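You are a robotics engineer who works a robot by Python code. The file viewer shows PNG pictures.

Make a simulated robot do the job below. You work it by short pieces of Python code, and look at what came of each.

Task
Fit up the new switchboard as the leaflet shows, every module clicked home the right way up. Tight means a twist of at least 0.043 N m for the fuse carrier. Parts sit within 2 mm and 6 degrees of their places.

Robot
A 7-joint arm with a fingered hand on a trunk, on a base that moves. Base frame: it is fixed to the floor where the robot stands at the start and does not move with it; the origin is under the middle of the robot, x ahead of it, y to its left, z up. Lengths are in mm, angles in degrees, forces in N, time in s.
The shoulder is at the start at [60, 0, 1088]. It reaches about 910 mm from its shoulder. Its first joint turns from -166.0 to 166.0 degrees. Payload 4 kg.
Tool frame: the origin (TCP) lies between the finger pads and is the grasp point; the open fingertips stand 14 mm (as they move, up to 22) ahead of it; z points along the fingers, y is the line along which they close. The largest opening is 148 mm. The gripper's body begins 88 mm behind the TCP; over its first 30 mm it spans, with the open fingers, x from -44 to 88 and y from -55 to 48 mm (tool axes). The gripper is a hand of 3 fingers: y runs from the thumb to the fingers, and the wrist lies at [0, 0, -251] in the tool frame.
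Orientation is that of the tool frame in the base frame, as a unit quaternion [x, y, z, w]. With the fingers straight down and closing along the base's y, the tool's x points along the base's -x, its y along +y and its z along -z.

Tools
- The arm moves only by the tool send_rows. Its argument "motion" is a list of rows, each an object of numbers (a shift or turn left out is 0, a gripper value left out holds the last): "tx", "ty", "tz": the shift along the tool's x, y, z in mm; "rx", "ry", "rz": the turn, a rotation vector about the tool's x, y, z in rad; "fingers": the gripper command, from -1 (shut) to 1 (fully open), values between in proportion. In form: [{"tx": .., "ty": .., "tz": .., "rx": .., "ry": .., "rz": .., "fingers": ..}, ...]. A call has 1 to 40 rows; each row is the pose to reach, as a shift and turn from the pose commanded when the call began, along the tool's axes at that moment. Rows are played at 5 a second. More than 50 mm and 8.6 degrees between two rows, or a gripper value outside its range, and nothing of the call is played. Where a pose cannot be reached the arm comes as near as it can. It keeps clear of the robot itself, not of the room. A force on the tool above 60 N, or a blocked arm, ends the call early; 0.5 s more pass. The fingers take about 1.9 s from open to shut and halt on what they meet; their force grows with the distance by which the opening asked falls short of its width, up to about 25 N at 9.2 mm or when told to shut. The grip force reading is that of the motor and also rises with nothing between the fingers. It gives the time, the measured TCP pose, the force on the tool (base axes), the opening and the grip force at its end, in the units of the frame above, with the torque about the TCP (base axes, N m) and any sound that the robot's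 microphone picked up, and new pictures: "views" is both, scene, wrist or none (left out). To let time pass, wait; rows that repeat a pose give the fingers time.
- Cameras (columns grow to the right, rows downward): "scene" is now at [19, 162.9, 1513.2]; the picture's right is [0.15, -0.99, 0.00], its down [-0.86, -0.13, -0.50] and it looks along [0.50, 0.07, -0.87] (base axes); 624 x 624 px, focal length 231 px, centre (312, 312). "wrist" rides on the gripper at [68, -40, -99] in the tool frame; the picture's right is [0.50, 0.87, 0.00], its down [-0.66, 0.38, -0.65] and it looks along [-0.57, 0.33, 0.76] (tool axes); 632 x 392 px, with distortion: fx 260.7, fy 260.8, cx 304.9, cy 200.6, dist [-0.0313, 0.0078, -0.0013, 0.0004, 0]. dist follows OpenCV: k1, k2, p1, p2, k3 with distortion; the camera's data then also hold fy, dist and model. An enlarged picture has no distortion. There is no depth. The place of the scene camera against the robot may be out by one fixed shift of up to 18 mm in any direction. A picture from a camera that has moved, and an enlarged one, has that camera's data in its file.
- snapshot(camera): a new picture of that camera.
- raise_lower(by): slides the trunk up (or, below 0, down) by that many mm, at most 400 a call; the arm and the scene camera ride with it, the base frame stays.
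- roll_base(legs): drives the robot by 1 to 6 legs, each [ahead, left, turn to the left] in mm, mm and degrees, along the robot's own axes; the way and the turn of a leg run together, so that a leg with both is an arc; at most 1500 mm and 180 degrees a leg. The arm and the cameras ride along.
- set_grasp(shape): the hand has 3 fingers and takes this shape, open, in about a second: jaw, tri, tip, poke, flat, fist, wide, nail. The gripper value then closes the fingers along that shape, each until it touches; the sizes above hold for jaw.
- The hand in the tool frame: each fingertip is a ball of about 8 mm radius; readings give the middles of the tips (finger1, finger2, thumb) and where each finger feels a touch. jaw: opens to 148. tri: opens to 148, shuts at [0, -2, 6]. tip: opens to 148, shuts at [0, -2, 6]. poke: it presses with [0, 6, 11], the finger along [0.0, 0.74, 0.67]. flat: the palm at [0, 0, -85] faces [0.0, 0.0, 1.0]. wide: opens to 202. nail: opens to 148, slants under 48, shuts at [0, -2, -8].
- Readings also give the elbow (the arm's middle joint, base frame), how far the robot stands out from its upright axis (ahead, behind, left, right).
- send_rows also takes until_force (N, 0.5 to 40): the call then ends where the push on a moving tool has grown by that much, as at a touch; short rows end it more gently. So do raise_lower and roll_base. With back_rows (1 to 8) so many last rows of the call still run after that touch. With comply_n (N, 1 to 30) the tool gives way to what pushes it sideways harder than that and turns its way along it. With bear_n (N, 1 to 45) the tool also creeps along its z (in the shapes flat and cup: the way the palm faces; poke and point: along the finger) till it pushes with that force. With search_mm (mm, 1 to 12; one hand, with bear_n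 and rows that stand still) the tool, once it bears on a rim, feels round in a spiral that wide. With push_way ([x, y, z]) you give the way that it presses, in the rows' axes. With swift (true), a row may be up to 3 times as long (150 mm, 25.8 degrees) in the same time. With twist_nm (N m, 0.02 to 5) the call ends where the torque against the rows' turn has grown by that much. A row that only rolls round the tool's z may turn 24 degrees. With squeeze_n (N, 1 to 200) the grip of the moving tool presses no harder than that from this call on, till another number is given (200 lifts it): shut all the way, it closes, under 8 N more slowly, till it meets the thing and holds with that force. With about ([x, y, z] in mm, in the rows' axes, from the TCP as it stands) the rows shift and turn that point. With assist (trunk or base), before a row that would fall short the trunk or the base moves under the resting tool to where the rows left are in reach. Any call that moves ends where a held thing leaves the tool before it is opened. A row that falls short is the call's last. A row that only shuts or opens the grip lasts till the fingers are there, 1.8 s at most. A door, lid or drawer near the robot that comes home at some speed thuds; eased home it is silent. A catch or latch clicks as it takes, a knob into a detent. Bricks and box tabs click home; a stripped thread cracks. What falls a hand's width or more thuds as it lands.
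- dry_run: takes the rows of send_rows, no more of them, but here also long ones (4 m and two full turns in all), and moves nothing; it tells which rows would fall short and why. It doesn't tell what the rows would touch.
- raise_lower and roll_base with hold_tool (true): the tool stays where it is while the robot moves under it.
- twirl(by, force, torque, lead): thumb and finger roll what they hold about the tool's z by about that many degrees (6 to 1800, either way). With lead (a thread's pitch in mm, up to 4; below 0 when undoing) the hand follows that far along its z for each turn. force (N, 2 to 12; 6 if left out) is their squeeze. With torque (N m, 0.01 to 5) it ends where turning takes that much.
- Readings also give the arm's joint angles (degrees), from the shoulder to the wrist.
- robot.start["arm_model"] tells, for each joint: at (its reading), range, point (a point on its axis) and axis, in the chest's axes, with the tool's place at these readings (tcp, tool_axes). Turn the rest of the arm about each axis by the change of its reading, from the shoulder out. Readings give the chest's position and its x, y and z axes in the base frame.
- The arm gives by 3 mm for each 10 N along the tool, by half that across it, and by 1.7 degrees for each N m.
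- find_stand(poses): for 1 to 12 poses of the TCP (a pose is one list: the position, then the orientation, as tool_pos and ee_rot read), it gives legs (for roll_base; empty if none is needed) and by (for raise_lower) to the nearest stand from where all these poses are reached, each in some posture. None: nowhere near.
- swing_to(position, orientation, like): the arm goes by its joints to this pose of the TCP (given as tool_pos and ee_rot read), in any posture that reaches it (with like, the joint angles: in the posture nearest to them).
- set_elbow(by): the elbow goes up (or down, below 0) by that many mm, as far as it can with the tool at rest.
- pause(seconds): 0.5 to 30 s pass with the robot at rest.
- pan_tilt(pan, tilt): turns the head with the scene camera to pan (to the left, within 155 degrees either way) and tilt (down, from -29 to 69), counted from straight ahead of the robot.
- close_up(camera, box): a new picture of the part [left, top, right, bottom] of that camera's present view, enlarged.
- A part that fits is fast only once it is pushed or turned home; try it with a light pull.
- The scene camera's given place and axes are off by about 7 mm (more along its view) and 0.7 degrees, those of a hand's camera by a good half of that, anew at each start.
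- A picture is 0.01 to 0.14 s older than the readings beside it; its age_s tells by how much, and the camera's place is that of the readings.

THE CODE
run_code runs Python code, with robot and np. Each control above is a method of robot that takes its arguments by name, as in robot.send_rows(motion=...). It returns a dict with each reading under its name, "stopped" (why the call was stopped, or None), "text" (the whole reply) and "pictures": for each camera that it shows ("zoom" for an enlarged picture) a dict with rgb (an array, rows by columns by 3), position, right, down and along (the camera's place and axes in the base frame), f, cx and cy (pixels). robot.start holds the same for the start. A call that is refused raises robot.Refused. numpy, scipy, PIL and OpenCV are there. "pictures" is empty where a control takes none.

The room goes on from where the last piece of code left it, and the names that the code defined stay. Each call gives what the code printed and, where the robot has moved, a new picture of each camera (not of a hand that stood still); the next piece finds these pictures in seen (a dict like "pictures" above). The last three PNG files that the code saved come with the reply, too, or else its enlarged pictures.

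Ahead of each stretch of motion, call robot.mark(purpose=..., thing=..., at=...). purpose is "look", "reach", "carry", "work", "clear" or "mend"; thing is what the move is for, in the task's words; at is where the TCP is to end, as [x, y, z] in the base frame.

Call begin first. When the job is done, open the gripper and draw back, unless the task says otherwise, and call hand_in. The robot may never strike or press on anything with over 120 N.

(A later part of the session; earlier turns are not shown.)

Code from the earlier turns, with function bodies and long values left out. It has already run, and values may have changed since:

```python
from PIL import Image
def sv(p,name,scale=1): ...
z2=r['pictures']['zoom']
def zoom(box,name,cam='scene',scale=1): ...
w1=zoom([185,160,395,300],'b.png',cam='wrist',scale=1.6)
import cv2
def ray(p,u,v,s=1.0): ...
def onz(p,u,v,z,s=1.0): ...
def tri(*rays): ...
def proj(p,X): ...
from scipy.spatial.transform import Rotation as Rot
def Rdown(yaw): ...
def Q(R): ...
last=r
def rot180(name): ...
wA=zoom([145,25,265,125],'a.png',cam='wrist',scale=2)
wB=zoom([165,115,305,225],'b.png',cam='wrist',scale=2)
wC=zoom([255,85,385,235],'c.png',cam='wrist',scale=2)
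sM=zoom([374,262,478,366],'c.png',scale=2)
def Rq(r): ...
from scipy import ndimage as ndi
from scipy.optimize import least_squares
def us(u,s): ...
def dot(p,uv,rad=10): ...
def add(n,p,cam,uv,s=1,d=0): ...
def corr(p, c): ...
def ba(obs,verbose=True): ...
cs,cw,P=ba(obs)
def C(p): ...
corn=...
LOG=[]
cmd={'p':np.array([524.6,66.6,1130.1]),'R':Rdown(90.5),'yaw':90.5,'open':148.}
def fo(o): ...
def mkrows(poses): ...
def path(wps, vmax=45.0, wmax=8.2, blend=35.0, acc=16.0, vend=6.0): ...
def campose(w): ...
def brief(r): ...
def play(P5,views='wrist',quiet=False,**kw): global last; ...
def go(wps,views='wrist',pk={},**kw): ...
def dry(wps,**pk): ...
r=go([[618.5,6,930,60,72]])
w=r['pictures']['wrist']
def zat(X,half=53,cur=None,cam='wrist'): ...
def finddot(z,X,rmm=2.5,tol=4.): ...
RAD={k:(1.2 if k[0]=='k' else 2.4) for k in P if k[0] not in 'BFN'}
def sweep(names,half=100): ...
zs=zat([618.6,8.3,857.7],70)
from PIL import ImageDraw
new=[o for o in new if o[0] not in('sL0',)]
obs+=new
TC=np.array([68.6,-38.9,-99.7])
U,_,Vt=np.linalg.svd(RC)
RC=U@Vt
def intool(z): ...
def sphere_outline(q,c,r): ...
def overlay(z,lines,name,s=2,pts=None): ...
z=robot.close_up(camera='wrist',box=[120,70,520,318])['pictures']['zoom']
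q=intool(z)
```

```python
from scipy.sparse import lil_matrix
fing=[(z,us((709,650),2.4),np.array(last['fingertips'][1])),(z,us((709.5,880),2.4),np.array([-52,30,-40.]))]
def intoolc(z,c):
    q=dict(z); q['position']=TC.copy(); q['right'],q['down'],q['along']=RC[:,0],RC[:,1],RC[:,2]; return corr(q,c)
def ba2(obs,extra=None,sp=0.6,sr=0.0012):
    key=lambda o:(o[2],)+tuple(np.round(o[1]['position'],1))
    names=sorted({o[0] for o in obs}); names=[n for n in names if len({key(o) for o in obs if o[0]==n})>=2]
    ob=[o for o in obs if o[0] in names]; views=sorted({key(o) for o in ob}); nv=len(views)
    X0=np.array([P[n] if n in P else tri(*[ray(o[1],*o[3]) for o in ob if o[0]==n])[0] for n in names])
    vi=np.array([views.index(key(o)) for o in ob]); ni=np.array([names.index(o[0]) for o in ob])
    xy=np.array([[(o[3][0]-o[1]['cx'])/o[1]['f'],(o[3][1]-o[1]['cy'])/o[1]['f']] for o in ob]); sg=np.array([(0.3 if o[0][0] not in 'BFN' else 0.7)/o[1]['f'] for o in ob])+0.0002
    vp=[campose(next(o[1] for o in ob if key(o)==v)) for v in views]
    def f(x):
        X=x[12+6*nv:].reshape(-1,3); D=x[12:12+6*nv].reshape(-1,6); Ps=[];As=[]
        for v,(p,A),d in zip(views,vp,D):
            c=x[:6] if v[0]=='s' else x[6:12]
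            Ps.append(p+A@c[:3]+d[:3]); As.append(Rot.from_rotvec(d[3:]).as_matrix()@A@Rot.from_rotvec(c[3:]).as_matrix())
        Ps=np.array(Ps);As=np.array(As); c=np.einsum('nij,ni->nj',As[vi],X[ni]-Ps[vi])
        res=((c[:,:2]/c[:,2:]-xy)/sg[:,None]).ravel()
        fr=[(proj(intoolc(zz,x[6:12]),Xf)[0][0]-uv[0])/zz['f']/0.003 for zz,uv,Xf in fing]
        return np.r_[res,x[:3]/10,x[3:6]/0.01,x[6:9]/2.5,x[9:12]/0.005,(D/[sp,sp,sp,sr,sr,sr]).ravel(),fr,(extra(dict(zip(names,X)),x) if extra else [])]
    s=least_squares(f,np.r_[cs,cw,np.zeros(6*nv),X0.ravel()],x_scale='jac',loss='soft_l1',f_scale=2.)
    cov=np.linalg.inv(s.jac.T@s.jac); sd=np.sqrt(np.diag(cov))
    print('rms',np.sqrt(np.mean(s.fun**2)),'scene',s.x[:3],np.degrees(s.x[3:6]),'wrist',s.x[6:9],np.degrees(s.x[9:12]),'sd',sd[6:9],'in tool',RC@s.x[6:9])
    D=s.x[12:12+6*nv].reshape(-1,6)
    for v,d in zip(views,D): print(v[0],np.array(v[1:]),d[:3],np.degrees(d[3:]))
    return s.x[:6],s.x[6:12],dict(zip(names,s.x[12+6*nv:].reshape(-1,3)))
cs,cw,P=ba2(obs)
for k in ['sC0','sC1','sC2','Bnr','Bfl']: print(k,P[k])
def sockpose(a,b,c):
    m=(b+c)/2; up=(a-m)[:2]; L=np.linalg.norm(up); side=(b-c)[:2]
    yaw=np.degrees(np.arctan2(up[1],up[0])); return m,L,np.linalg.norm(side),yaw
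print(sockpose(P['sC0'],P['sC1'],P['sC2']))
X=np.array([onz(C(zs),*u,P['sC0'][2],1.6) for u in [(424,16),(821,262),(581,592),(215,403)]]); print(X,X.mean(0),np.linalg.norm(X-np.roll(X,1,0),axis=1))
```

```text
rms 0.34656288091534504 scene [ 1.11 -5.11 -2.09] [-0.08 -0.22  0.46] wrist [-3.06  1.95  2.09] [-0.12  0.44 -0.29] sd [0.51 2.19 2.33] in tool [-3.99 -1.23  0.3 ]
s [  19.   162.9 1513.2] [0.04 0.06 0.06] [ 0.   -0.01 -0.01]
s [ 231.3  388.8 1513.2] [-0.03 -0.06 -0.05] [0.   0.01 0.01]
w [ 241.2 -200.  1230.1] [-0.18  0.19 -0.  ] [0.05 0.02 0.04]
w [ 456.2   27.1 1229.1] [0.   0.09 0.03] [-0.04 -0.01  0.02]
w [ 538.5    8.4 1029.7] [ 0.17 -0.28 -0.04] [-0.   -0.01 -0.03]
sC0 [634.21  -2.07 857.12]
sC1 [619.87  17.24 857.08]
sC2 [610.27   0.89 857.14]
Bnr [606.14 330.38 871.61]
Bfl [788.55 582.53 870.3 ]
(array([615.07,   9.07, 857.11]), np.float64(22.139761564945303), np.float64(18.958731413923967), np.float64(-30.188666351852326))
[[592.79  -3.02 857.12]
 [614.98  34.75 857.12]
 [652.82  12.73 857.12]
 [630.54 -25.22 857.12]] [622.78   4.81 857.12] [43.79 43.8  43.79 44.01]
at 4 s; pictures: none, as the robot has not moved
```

```python
r=robot.snapshot(camera='wrist'); print(r['text'])
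ZT=857.1
def rectfit(X,L,Wd,yaw0):
    def f(x):
        a=np.radians(x[2]); u=np.array([np.cos(a),np.sin(a)]); v=np.array([-u[1],u[0]]); d=X[:,:2]-x[:2]
        return np.r_[np.abs(d@u)-L/2,np.abs(d@v)-Wd/2]
    s=least_squares(f,np.r_[X[:,:2].mean(0),yaw0],loss='soft_l1',f_scale=0.4); return s.x
up0=dict(sC=-30,sL=141,reg=103,blank=18,yel=-116,g1=169,r1=153,green=91,g2=86,fuse=85,r2=28,r3=-95,usb=15,sR=157,g3=87,gR=20)
corn['sR']=(z2,[(446,284),(500,305),(482,346),(420,327)])
corn['g3']=(z2,[(456,236),(516,246),(514,265),(452,252)])
corn['gR']=(z2,[(527,286),(553,278),(588,313),(558,322)])
M={}
for k,(p,c) in corn.items():
    X=np.array([onz(C(p),*u,ZT,1 if p is z2 else 2) for u in c]); w=44 if k[0]=='s' or k=='reg' else 21.7
    M[k]=dict(x=rectfit(X,44,w,up0[k]),w=w)
for k in ['sC','sL','sR']:
    m,L,sd,yaw=sockpose(P[k+'0'],P[k+'1'],P[k+'2']); M[k]['x']=np.r_[m[:2]+8.8*np.array([np.cos(np.radians(yaw)),np.sin(np.radians(yaw))]),yaw]
for k in M: print(k,M[k]['x'])
def box(x,L,Wd,z):
    a=np.radians(x[2]); u=np.array([np.cos(a),np.sin(a),0]); v=np.array([-u[1],u[0],0]); c=np.array([x[0],x[1],z])
    return np.array([c+u*L/2*i+v*Wd/2*j for i,j in [(1,1),(1,-1),(-1,-1),(-1,1),(1,1)]])
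cur=r['pictures']['wrist']
overlay(cur,[proj(C(cur),box(m['x'],44,m['w'],ZT)) for m in M.values()],'a.png',2.4)
def rdist(pt,m):
    a=np.radians(m['x'][2]); u=np.array([np.cos(a),np.sin(a)]); v=np.array([-u[1],u[0]]); d=pt[:2]-m['x'][:2]
    return np.linalg.norm(np.maximum([abs(d@u)-22,abs(d@v)-m['w']/2],0))
def clear(k,dyaw,r,cy,gone=()):
    m=M[k]; R=Rdown(m['x'][2]+dyaw); tcp=np.r_[m['x'][:2],0]-R[:,1]*cy; out=[]
    for d in [(0.866,0.5),(-0.866,0.5),(0,-1)]:
        pt=tcp+R@np.array([d[0]*r,d[1]*r,0]); out.append(min((round(rdist(pt,o)-8,1),n) for n,o in M.items() if n!=k and n not in gone))
    return out
for k in ['sC','sL','sR','reg']:
    for dy in (0,90,180,-90): print(k,dy,round((M[k]['x'][2]+dy+180)%360-180),[(float(a),b) for a,b in clear(k,dy,41,3)])
```

```text
taken
sC [622.68   4.64 -30.19]
sL [684.82 120.39 141.38]
reg [723.67  -6.92 102.93]
blank [697.1   54.89  18.53]
yel [ 596.08   90.24 -116.49]
g1 [591.6  193.85 170.09]
r1 [656.79 199.58 153.07]
green [709.71 187.16  91.74]
g2 [771.84 181.69  84.95]
fuse [804.94 186.29  84.37]
r2 [798.17 118.94  28.09]
r3 [788.7   19.55 -95.79]
usb [605.43 -56.88  15.34]
sR [698.9  -79.13 156.95]
g3 [764.87 -99.06  81.29]
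gR [ 719.28 -149.12   33.54]
sC 0 -30 [(18.5, 'blank'), (-1.4, 'usb'), (32.6, 'yel')]
sC 90 60 [(20.5, 'yel'), (28.0, 'reg'), (5.1, 'usb')]
sC 180 150 [(23.5, 'usb'), (28.5, 'yel'), (33.7, 'reg')]
sC -90 -120 [(16.1, 'usb'), (49.0, 'usb'), (23.5, 'blank')]
sL 0 141 [(25.4, 'yel'), (0.5, 'green'), (13.3, 'blank')]
sL 90 -129 [(7.8, 'blank'), (30.7, 'yel'), (2.5, 'green')]
sL 180 -39 [(20.3, 'green'), (13.2, 'blank'), (30.1, 'r1')]
sL -90 51 [(16.0, 'r1'), (32.7, 'blank'), (23.8, 'blank')]
sR 0 157 [(45.8, 'gR'), (4.2, 'reg'), (6.8, 'g3')]
sR 90 -113 [(12.0, 'gR'), (27.8, 'usb'), (-0.8, 'reg')]
sR 180 -23 [(16.4, 'reg'), (16.6, 'gR'), (20.9, 'usb')]
sR -90 67 [(29.6, 'reg'), (10.6, 'g3'), (26.5, 'gR')]
reg 0 103 [(26.0, 'sC'), (15.2, 'r3'), (10.5, 'sR')]
reg 90 -167 [(7.1, 'sR'), (11.1, 'blank'), (1.5, 'r3')]
reg 180 -77 [(12.0, 'r3'), (11.2, 'sR'), (4.4, 'blank')]
reg -90 13 [(15.0, 'blank'), (28.5, 'sR'), (26.1, 'sR')]
at 4 s; pictures: a.png
```

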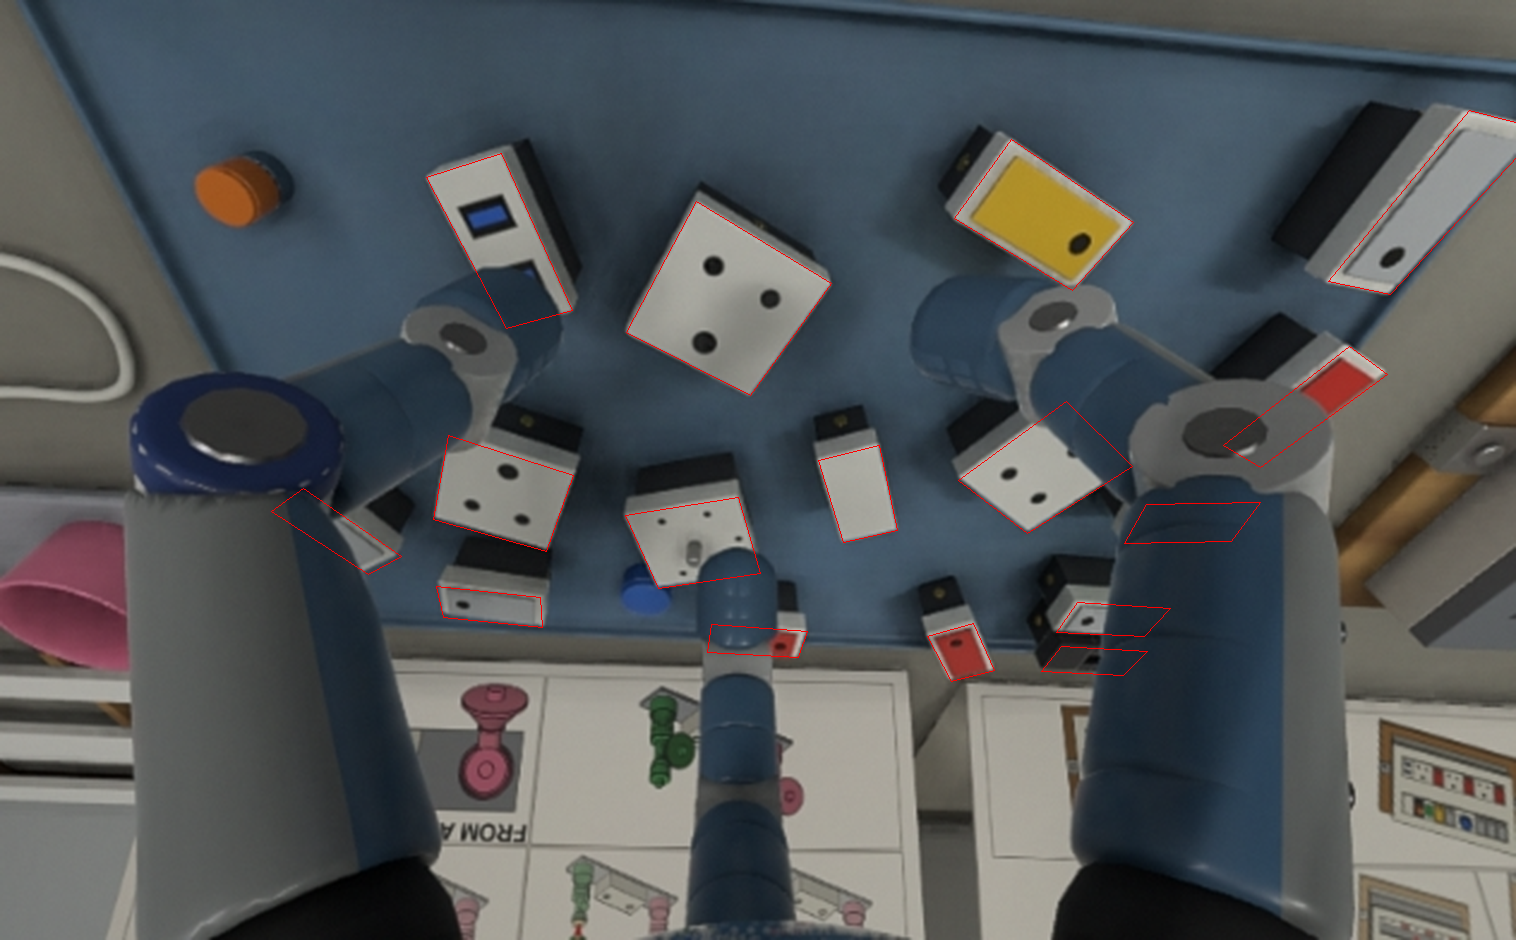

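```python
def toolpose(w):
    p,A=campose(w); R=A@RC.T; return p-R@TC,R
def yawof(R,near):
    y=np.degrees(np.arctan2(R[1,1]-R[0,0],R[0,1]+R[1,0])); return near+(y-near+180)%360-180
def sync(w=None,full=False,say=True):
    w=w or robot.snapshot(camera='wrist')['pictures']['wrist']
    p,R=toolpose(w); y=yawof(R,cmd['yaw']); tilt=np.degrees(Rot.from_matrix(R@Rdown(y).T).as_rotvec())
    if say: print('sync: true',p,'d',p-cmd['p'],'dyaw %.2f'%(y-cmd['yaw']),'tilt',tilt[:2])
    cmd['p']=p; cmd['yaw']=y; cmd['R']=R if full else Rdown(y); return w
sync(cur)
def grasp_pose(k,dyaw,cy):
    m=M[k]; yaw=m['x'][2]+dyaw; R=Rdown(yaw); return (np.r_[m['x'][:2],0]-R[:,1]*cy)[:2],yaw
xy,yaw=grasp_pose('sC',90,2)
robot.mark(purpose='reach',thing='socket module',at=[*xy,858.5])
r=go([[*xy,890,yaw,63],[*xy,858.5,yaw,63]],pk=dict(vmax=30,acc=8,vend=4))
w=r['pictures']['wrist']; print(toolpose(w)[0],cmd['p'])
z=robot.close_up(camera='wrist',box=[160,90,460,276])['pictures']['zoom']
q=intool(z)
overlay(z,[sphere_outline(q,c,8) for c in last['fingertips']]+[proj(C(z),box(M['sC']['x'],44,44,ZT))],'a.png',2.2)
```

```text
sync: true [617.22   8.02 929.89] d [-1.28  2.02 -0.11] dyaw 0.23 tilt [-0.05  0.08]
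t=6.0 | tool_pos=[621.9, 0.8, 860.3] | contact_force=[-0.2, -0.3, 0.6] | moment=[-0.01, -0.02, 0.0] | grip_width=63.3 | finger_force=0.1 | fingertips=[[33.9, 20.5, 5.9], [-34.4, 19.3, 6.0], [-0.2, -38.7, 5.6]] | joint angles=[20.0, 31.9, -16.0, 115.2, 14.5, 34.8, -104.8]
   >> None ["joints allow a turn about the tool's z of: [320.0, -130.0]"]
[621.84   2.26 858.69] [621.67   2.91 858.5 ]
at 6 s; pictures: scene, wrist, a.png
```

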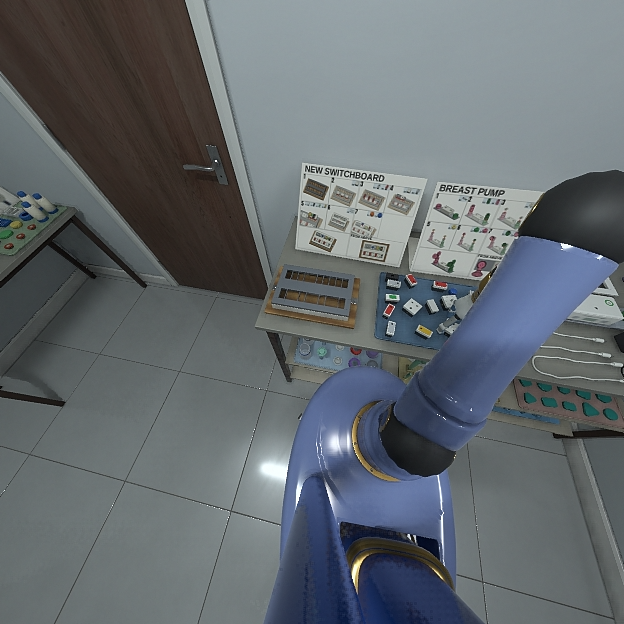

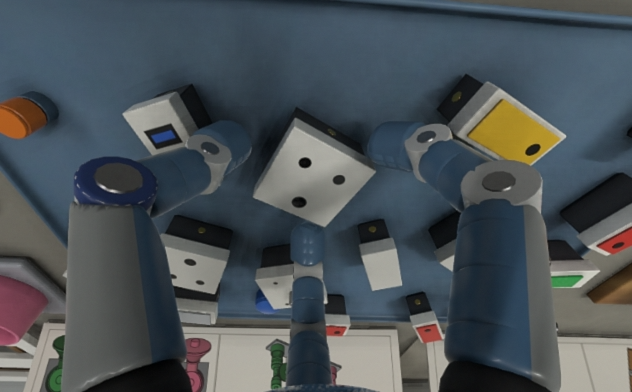

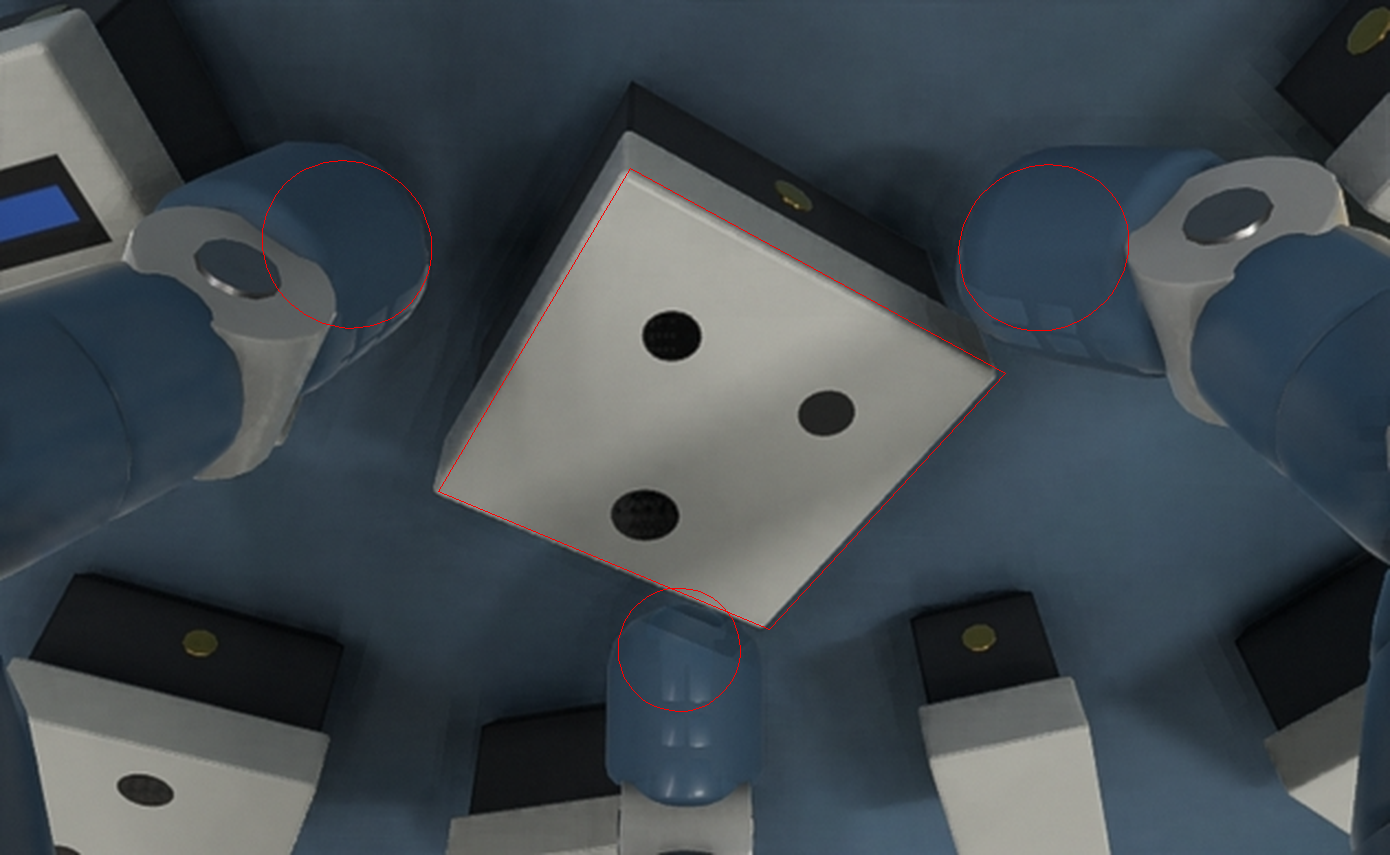

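```python
obs+= [o for o in sweep(['sC0','sC1','sC2','ydot','k3','k4','sR0','sR1','sR2'],80)]
def grip(sq=15,o=0,views='wrist'):
    return play([np.r_[cmd['p'],cmd['yaw'],o]],views=views,squeeze_n=sq)
r=grip(14)
z=robot.close_up(camera='wrist',box=[160,90,460,276])['pictures']['zoom']
q=intool(z)
overlay(z,[sphere_outline(q,c,8) for c in last['fingertips']]+[proj(C(z),box(M['sC']['x'],44,44,ZT))],'a.png',2.2)
print(toolpose(z)[0])
```

```text
t=7.6 | tool_pos=[622.0, 0.8, 859.9] | contact_force=[-0.5, -0.4, -0.2] | moment=[-0.01, -0.01, 0.01] | grip_width=43.1 | finger_force=14.0 | fingertips=[[28.1, 14.9, 5.8], [-26.8, 13.9, 6.3], [0.0, -24.8, 4.8]] | joint angles=[20.0, 31.9, -16.0, 115.2, 14.6, 34.7, -104.8]
   >> None ['mean force: [0.08, 0.09, 0.03]', 'touch: [[23.1, 14.0, 6.5], [-21.7, 14.9, 6.1], [0.3, -20.0, 5.1]]', "joints allow a turn about the tool's z of: [320.0, -130.0]"]
[622.06   2.25 858.3 ]
at 8 s; pictures: scene, wrist, a.png
```

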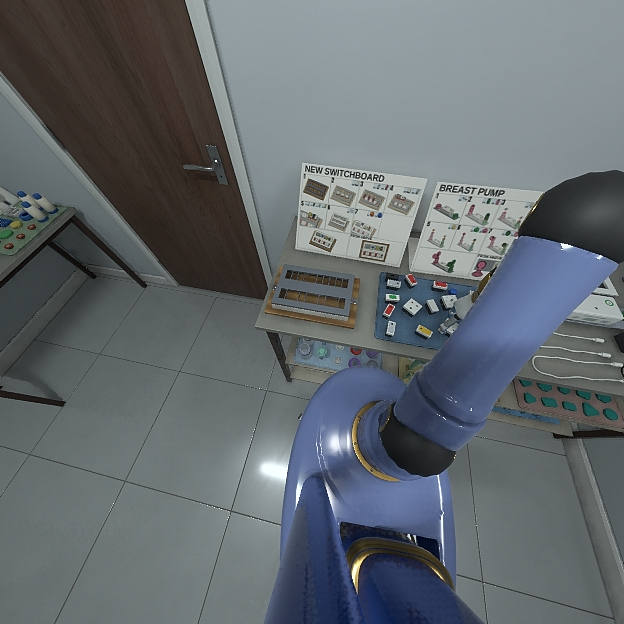

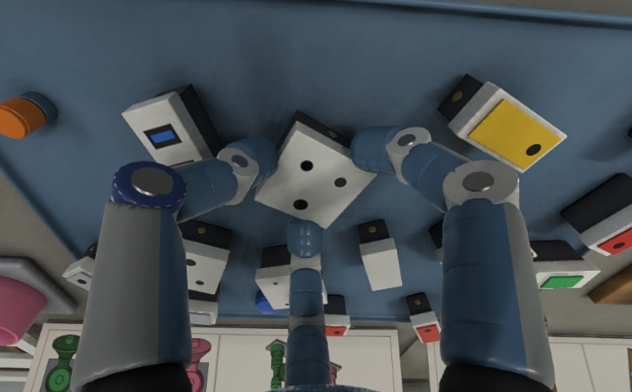

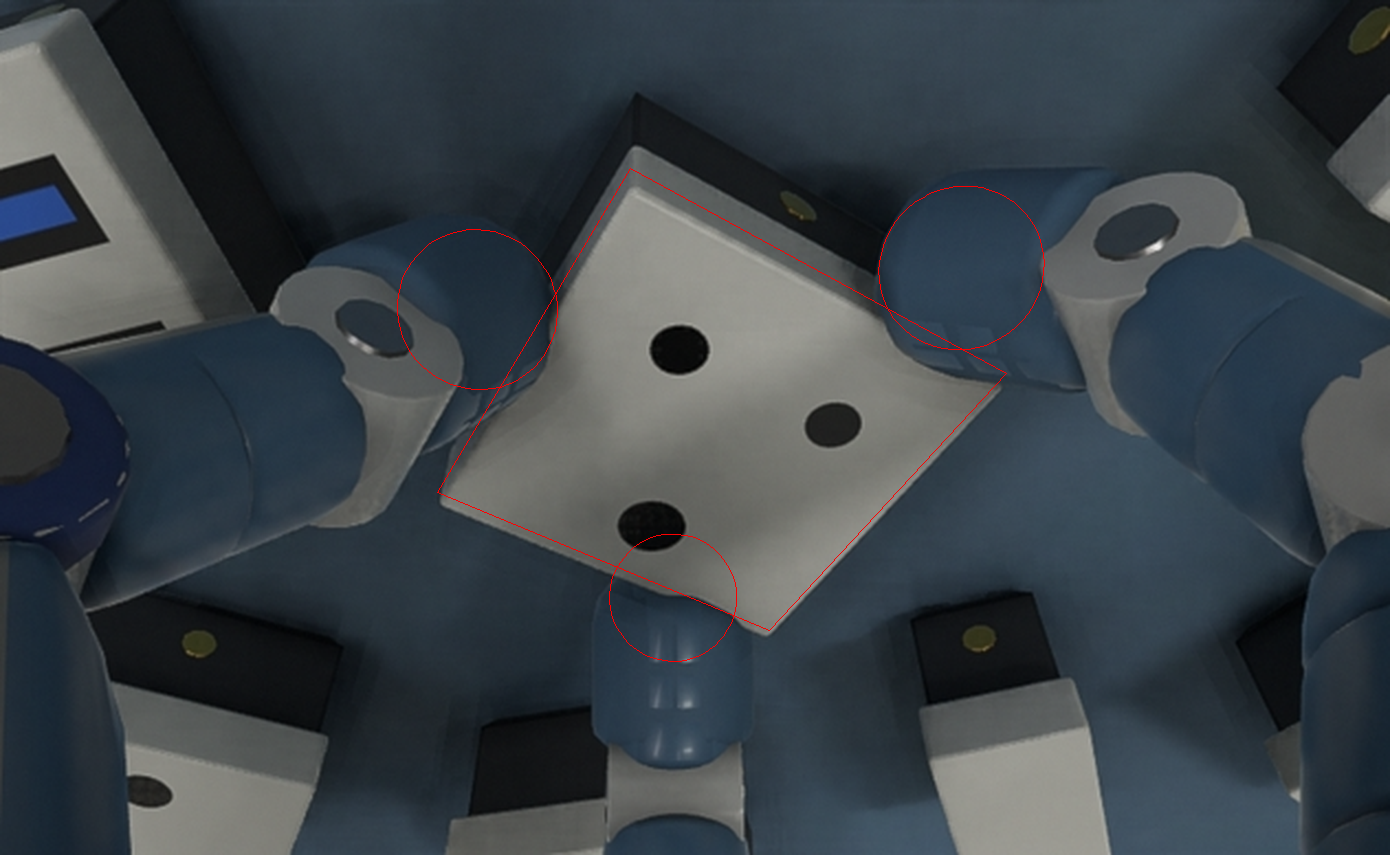

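```python
cs,cw,P=ba2(obs)
Bc=np.mean([P[k] for k in ['Bnr','Bfr','Bfl','Bnl']],0); d=(P['Bfl']-P['Bfr']+P['Bnl']-P['Bnr']); By=np.degrees(np.arctan2(d[1],d[0]))-90
B=dict(x=np.r_[Bc[:2],By],z=Bc[2],pitch=22.4,row=41.5); print(B)
def slot(row,i):
    a=np.radians(B['x'][2]); u=np.array([np.cos(a),np.sin(a)]); v=np.array([-u[1],u[0]])
    return B['x'][:2]+u*B['row']*(1 if row=='F' else -1)+v*(4.5-i)*B['pitch']
s=slot('N',7.5); yaw=B['x'][2]+90; xy=s-Rdown(yaw)[:2,1]*2
print(s)
robot.mark(purpose='carry',thing='socket module',at=[*xy,905])
p0=cmd['p'].copy()
r=go([[p0[0],p0[1],930,cmd['yaw'],0],[xy[0],xy[1],930,yaw,0]],pk=dict(blend=30))
w=r['pictures']['wrist']; print(toolpose(w)[0],cmd['p'])
z=robot.close_up(camera='wrist',box=[160,40,460,276])['pictures']['zoom']; sv(z,'a.png',2.2)
```

```text
rms 0.47160961871371015 scene [ 0.49 -4.93 -2.49] [-0.09 -0.18  0.44] wrist [-3.05  1.91  2.07] [-0.1   0.42 -0.32] sd [0.5  2.16 2.31] in tool [-3.95 -1.25  0.32]
s [  19.   162.9 1513.2] [-0.03  0.04  0.12] [-0.01 -0.01 -0.02]
s [ 231.3  388.8 1513.2] [ 0.04 -0.04 -0.11] [0.01 0.01 0.01]
w [ 241.2 -200.  1230.1] [-0.16  0.17 -0.02] [0.04 0.01 0.04]
w [ 456.2   27.1 1229.1] [ 0.01  0.12 -0.  ] [-0.04 -0.01  0.01]
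w [ 538.5    8.4 1029.7] [ 0.23 -0.34 -0.13] [-0.03 -0.03 -0.05]
w [543.    3.4 958.4] [-0.09  0.05  0.14] [0.03 0.02 0.03]
{'x': array([697.57, 456.74,  -2.85]), 'z': np.float64(869.7593781897842), 'pitch': 22.4, 'row': 41.5}
[652.77 391.69]
t=10.7 | tool_pos=[657.2, 388.6, 931.2] | contact_force=[-0.1, -0.1, -0.4] | moment=[0.01, -0.04, -0.01] | grip_width=43.4 | finger_force=14.2 | fingertips=[[28.5, 15.3, 6.3], [-26.4, 14.4, 5.0], [0.0, -24.8, 4.8]] | joint angles=[-24.5, 22.6, -2.5, 112.7, 1.4, 44.9, -65.3]
   >> None ['touch: [[22.7, 14.9, 5.9], [-21.2, 14.5, 4.9], [-0.1, -19.0, 5.5]]', "joints allow a turn about the tool's z of: [290.0, -160.0]"]
[656.96 388.84 931.77] [652.67 389.7  930.  ]
at 11 s; pictures: scene, wrist, a.png
```

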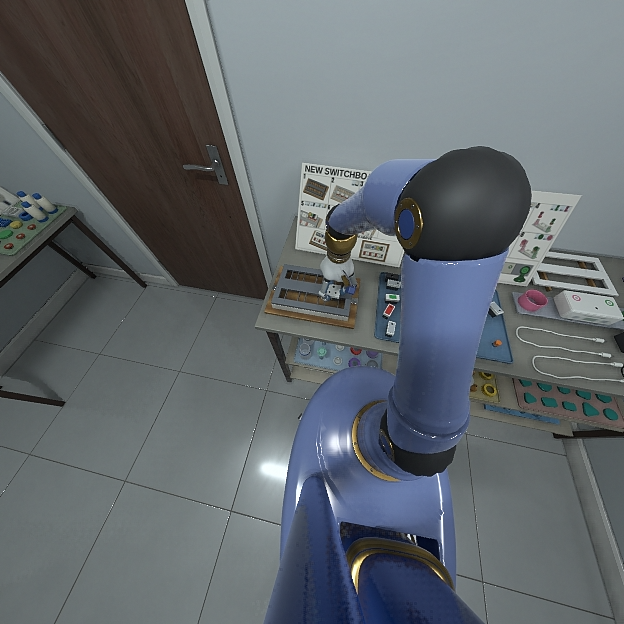

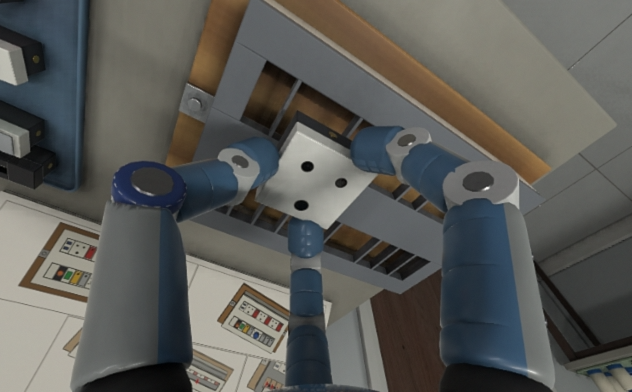

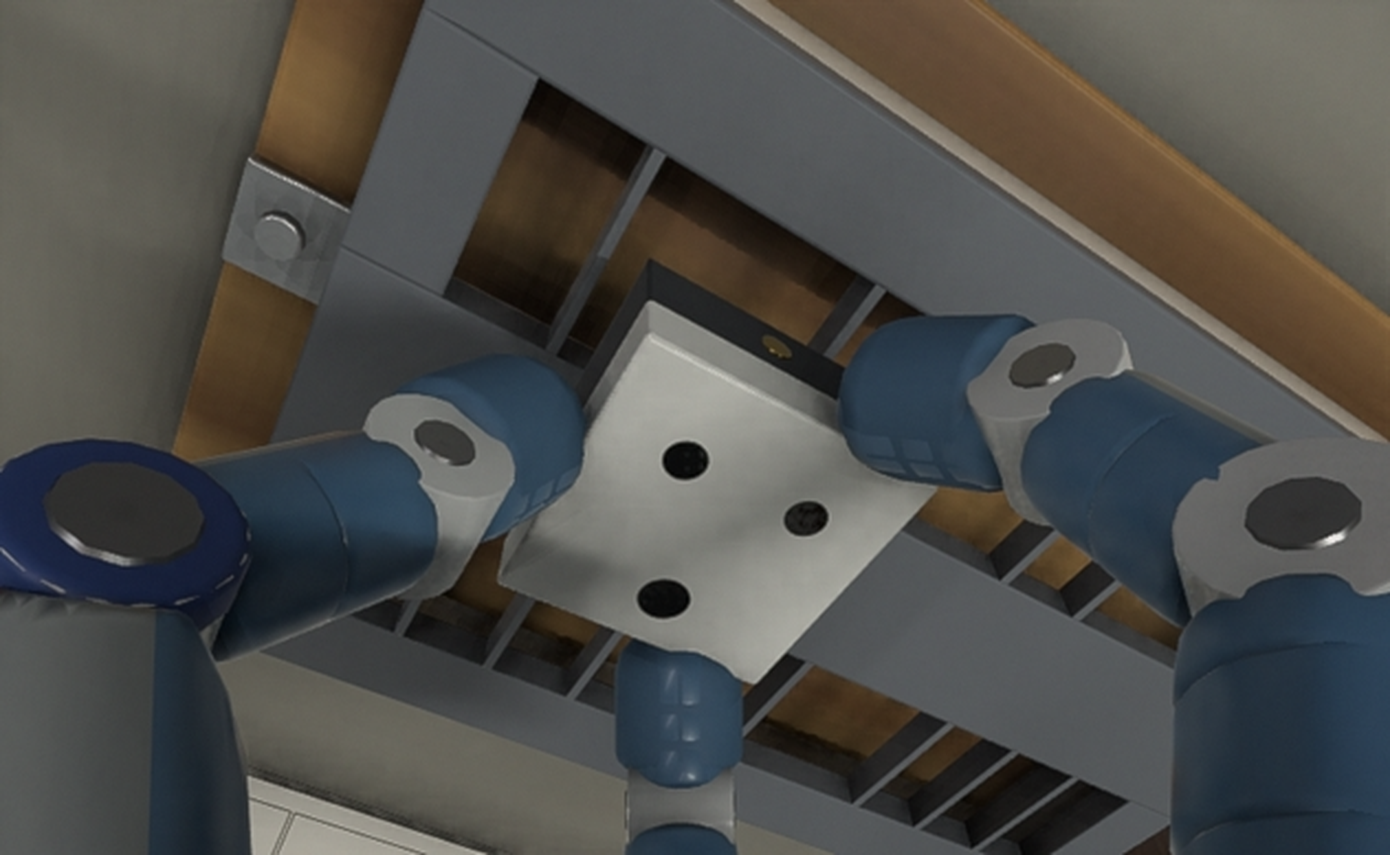

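```python
def samp(img,uv):
    return cv2.remap(img,uv[...,0].astype(np.float32),uv[...,1].astype(np.float32),cv2.INTER_LINEAR,borderMode=cv2.BORDER_REPLICATE)
def find_edges(q,A,T,Nin,rng_mm,inside=None,outside=None,gmin=2.5,off_mm=0.6):
    # A: 3D pts on edge, T: tangent, Nin: 3D dir to the inside. returns found uv, normal, ok
    img=q.get('_f')
    if img is None: img=cv2.GaussianBlur(q['rgb'].astype(np.float32),(0,0),0.7)
    u0=proj(q,A); t=proj(q,A+T*0.5)-u0; t/=np.linalg.norm(t,axis=1)[:,None]; n=np.stack([-t[:,1],t[:,0]],1)
    ni=proj(q,A+Nin*0.5)-u0; n*=-np.sign((n*ni).sum(1))[:,None]   # n points outward
    dep=(A-q['position'])@q['along']; sc=q['f']/dep; H,Wd=img.shape[:2]
    R=int(np.ceil(min(60,rng_mm*np.median(sc))))+7; s=np.arange(-R,R+0.01,0.5)
    pr=sum(samp(img,u0[:,None]+n[:,None]*s[None,:,None]+t[:,None]*k) for k in (-3,-1.5,0,1.5,3))/5
    g=np.zeros(pr.shape[:2]); g[:,1:-1]=np.linalg.norm(pr[:,2:]-pr[:,:-2],axis=2)
    out=np.zeros_like(u0); ok=np.zeros(len(A),bool)
    for i in range(len(A)):
        if dep[i]<20 or not(6<u0[i,0]<Wd-6 and 6<u0[i,1]<H-6): continue
        gi=g[i]; o=int(np.clip(off_mm*sc[i]*2,4,10)); best=None
        for j in np.where((gi[1:-1]>gi[:-2])&(gi[1:-1]>=gi[2:])&(gi[1:-1]>gmin))[0]+1:
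            if abs(s[j])>max(rng_mm*sc[i],1.5) or j-o<0 or j+o>=len(s): continue
            if inside is not None and not inside(pr[i,j-o],pr[i,j+o]): continue
            score=gi[j]**0.5*np.exp(-0.5*(s[j]/max(rng_mm*sc[i],1.5))**2*2)
            if best is None or score>best[0]: best=(score,j)
        if best:
            j=best[1]; d=0.5*(gi[j-1]-gi[j+1])/(gi[j-1]-2*gi[j]+gi[j+1]); out[i]=u0[i]+n[i]*(s[j]+0.5*d); ok[i]=True
    return out,n,ok,sc
def segs2pts(segs,step=3.,ns=None):
    A=[];T=[];N=[];K=[];nn=[]
    for i,(a,b,nin,kind) in enumerate(segs):
        a=np.array(a,float);b=np.array(b,float);L=np.linalg.norm(b-a); n=ns[i] if ns else max(2,int(L/step)); nn.append(n)
        t=(np.arange(n)+0.5)/n; A.append(a+np.outer(t,b-a)); T.append(np.tile((b-a)/L,(n,1))); N.append(np.tile(nin,(n,1))); K+=[kind]*n
    return np.vstack(A),np.vstack(T),np.vstack(N).astype(float),np.array(K),nn
def edgefit(qs,model,x0,sig,tests,rngs=(2.,1.,0.6),step=3.,vis=None,more=None):
    x=np.array(x0,float); x0=x.copy(); sig=np.array(sig,float); free=sig>0; ns=segs2pts(model(x),step)[4]
    qs=[dict(q,_f=cv2.GaussianBlur(q['rgb'].astype(np.float32),(0,0),0.7)) for q in qs]
    for rg in rngs:
        A,T,N,K,_=segs2pts(model(x),ns=ns); F=[]
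        for q in qs:
            uv=np.zeros((len(A),2));n=uv.copy();ok=np.zeros(len(A),bool);sc=np.ones(len(A))
            for k in set(K):
                m=K==k; uv[m],n[m],ok[m],sc[m]=find_edges(q,A[m],T[m],N[m],rg,tests.get(k))
            if vis is not None: ok&=vis(q,A,N,K,x)
            F.append((uv,n,ok,sc))
        def f(y):
            xx=x.copy(); xx[free]=y; A=segs2pts(model(xx),ns=ns)[0]
            res=[((proj(q,A[ok])-uv[ok])*n[ok]).sum(1)/sc[ok]/0.12 for q,(uv,n,ok,sc) in zip(qs,F) if ok.any()]
            return np.r_[np.concatenate(res),(more(xx) if more else []),(y-x0[free])/sig[free]]
        s=least_squares(f,x[free],loss='cauchy',f_scale=max(1.,rg*2),x_scale=sig[free]); x[free]=s.x
    nE=sum(ff[2].sum() for ff in F); e=s.fun[:nE]*0.12
    return x,dict(n=int(nE),med=float(np.median(np.abs(e))),inl=float(np.mean(np.abs(e)<0.25)),F=F,qs=qs)
DIV={'N':[1,3,4,6,7,9],'F':[1,2,3,5,6,7,8,9]}
def board_model(x,outer=True,rows='NF',div=True):
    bx,by,yaw,z,hd,hw,row,wd,pitch,wall,endw=x; a=np.radians(yaw); u=np.array([np.cos(a),np.sin(a),0]); v=np.array([-u[1],u[0],0]); c=np.array([bx,by,z]); S=[]
    pt=lambda i,j:c+u*i+v*j
    for sg in (1,-1):
        if outer: S+=[(pt(sg*hd,-hw+2),pt(sg*hd,hw-2),-sg*u,'t'),(pt(-hd+2,sg*hw),pt(hd-2,sg*hw),-sg*v,'t')]
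    for rw in rows:
        r0=row*(1 if rw=='F' else -1); b=[0]+DIV[rw]+[10]
        for i0,i1 in zip(b[:-1],b[1:]):
            l=(5-i0)*pitch-(wall/2 if i0>0 else endw); rr=(5-i1)*pitch+(wall/2 if i1<10 else endw)
            for sg in (1,-1): S.append((pt(r0+sg*wd,l-2),pt(r0+sg*wd,rr+2),sg*u,'t'))
            S+=[(pt(r0-wd+2,l),pt(r0+wd-2,l),v,'t'),(pt(r0-wd+2,rr),pt(r0+wd-2,rr),-v,'t')]
    return S
def istop(ci,co):
    m=ci.mean(); return 60<m<150 and 1.04<ci[2]/ci[0]<1.32 and abs(ci[1]-(ci[0]+ci[2])/2)<6 and (co.mean()<m-6 or co[0]>co[2])
def drawfit(info,model,x,i,name,s=2):
    q=info['qs'][i]; uv,n,ok,sc=info['F'][i]
    return overlay(q,[proj(q,np.linspace(a,b,6)) for a,b,_,_ in model(x)],name,s,uv[ok])
zb1=[robot.close_up(camera='wrist',box=b)['pictures']['zoom'] for b in ([190,0,400,130],[330,40,560,200],[290,170,500,300],[170,130,380,260])]
xb0=[*B['x'],B['z'],85,130,41.5,20.2,22.4,2,1]
xb,info=edgefit([C(q) for q in zb1],board_model,xb0,[3,3,1,3,1,1,1,1,.2,.5,.5],{'t':istop},rngs=(4,3,1.5,0.8,0.5))
print(xb,{k:info[k] for k in ('n','med','inl')})
drawfit(info,board_model,xb,0,'a.png');drawfit(info,board_model,xb,2,'b.png')
```

```text
[698.34 457.45  -2.78 872.35  84.86 129.79  41.91  20.41  22.45   2.26   1.09] {'n': 512, 'med': 0.04058297633318907, 'inl': 0.974609375}
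at 11 s; pictures: a.png, b.png
```

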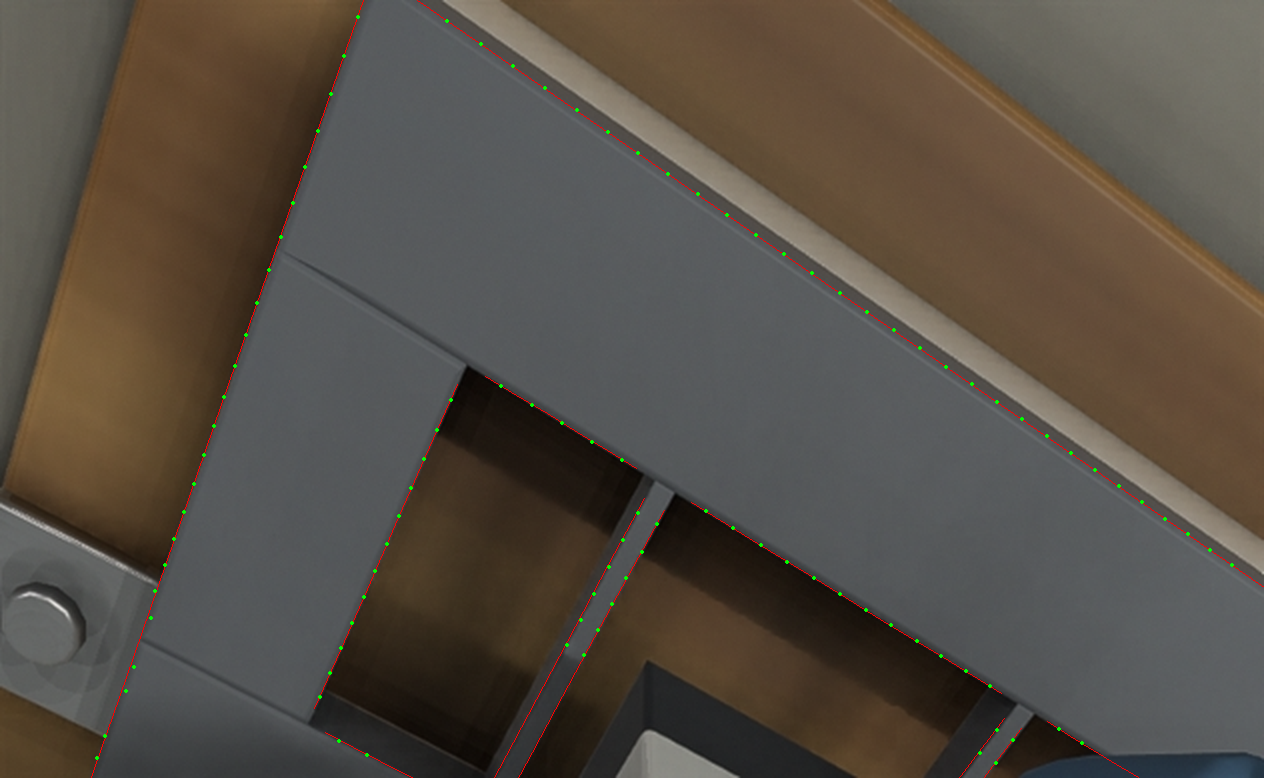

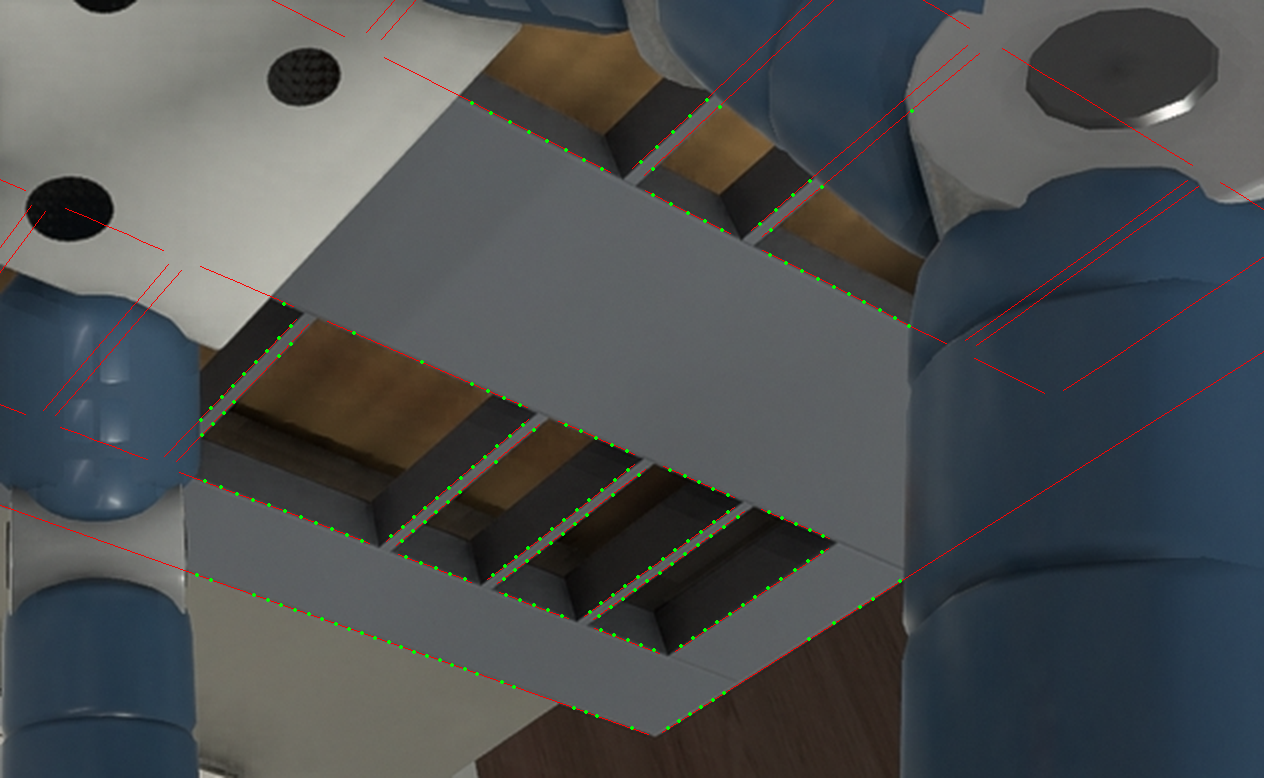

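```python
def modT(x):
    return np.array(x[:3]),Rot.from_rotvec(np.radians([x[4],x[5],0])).as_matrix()@Rot.from_euler('z',x[3],degrees=True).as_matrix()
def mod_model(x):
    # x: cx,cy,ztop,yaw,tiltx,tilty, hl,hw,t,bl,bw,h
    c,R=modT(x); hl,hw,t,bl,bw,h=x[6:12]; S=[]; W=lambda *p:c+R@np.array(p,float); D=lambda *p:R@np.array(p,float)
    for k,(sg,ax) in enumerate([(1,0),(-1,0),(1,1),(-1,1)]):
        def E(a,b,z,m=1.5):
            return (W(sg*a,-b+m,z),W(sg*a,b-m,z)) if ax==0 else (W(-a+m,sg*b,z),W(a-m,sg*b,z))
        n=D(sg,0,0) if ax==0 else D(0,sg,0)
        S.append((*E(hl-.15,hw-.15,-.15),-n,'top%d'%k)); S.append((*E(hl-.15,hw-.15,-t+.15),D(0,0,1),'pl%d'%k)); S.append((*E(bl,bw,-h),D(0,0,1),'bot%d'%k))
    return S
def mod_vis(q,A,N,K,x):
    c,R=modT(x); pc=R.T@(q['position']-c); hl,hw,t,bl,bw,h=x[6:12]; ok=np.zeros(len(A),bool)
    for k,(sg,ax) in enumerate([(1,0),(-1,0),(1,1),(-1,1)]):
        dd=sg*pc[ax]-(hl,hw)[ax]; sl=dd/pc[2]
        if sl<-0.01: ok|=K=='top%d'%k
        if sl>0.05: ok|=K=='pl%d'%k
        if sl>0.17: ok|=K=='bot%d'%k
    return ok
def iswhite(ci,co): return ci.min()>85 and (ci.max()-ci.min())<0.17*ci.max() and co.mean()<ci.mean()-20 and not(co[2]>1.35*co[0] and False)
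def isplate(ci,co): return ci.min()>55 and (ci.max()-ci.min())<0.25*ci.max() and co.max()<62 and co[2]<co[0]+16
def isbody(ci,co): return ci.max()<58 and ci[2]<ci[0]+16 and np.abs(co-ci).max()>7 and co.max()>ci.max()
MT={}
for k in range(4): MT.update({'top%d'%k:iswhite,'pl%d'%k:isplate,'bot%d'%k:isbody})
zg=[o[1] for o in obs if o[0]=='sC0'][-1]
x0=[*M['sC']['x'][:2],P['sC0'][2]-.2,M['sC']['x'][2],0,0,22,22,8,20,21,32]
qs=[C(q) for q in (zs,wA,w1,sM,zg)]
xs,info=edgefit(qs,mod_model,x0,[1,1,1,1,0,0,1,1,3,1,1,5],MT,rngs=(3,2,1,.6),step=2,vis=mod_vis)
print(xs,{k:info[k] for k in ('n','med','inl')},P['sC0'])
drawfit(info,mod_model,xs,4,'a.png');drawfit(info,mod_model,xs,2,'b.png',2.4)
for k,qq in [('yel',(w1,wC,sM)),('usb',(w1,wA,z2)),('blank',(wB,wC,sM,z2))]:
    x0=[*M[k]['x'][:2],xs[2],M[k]['x'][2],0,0,22,11,xs[8],20,10,xs[11]]
    x,info=edgefit([C(q) for q in qq],mod_model,x0,[1,1,1,1,0,0,1,1,3,1,1,5],MT,rngs=(2,1,.6),step=2,vis=mod_vis); print(k,x,info['n'],info['med'])
```

```text
[623.18   4.11 856.05 -30.25   0.     0.    22.97  22.51   8.01  19.52  20.59  29.72] {'n': 457, 'med': 0.12087759374643806, 'inl': 0.5864332603938731} [634.3   -2.28 856.84]
yel [ 596.39   90.05  856.61 -116.26    0.      0.     22.49   11.2     9.16   19.9     9.54   28.8 ] 164 0.037191843773697664
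usb [606.29 -57.78 855.71  15.21   0.     0.    22.32  10.97  10.09  20.05   9.61  29.2 ] 219 0.06933911152807783
blank [697.3   54.09 856.82  18.92   0.     0.    22.24  10.93  10.06  18.71   9.04  31.35] 260 0.06934223701189592
at 11 s; pictures: a.png, b.png
```

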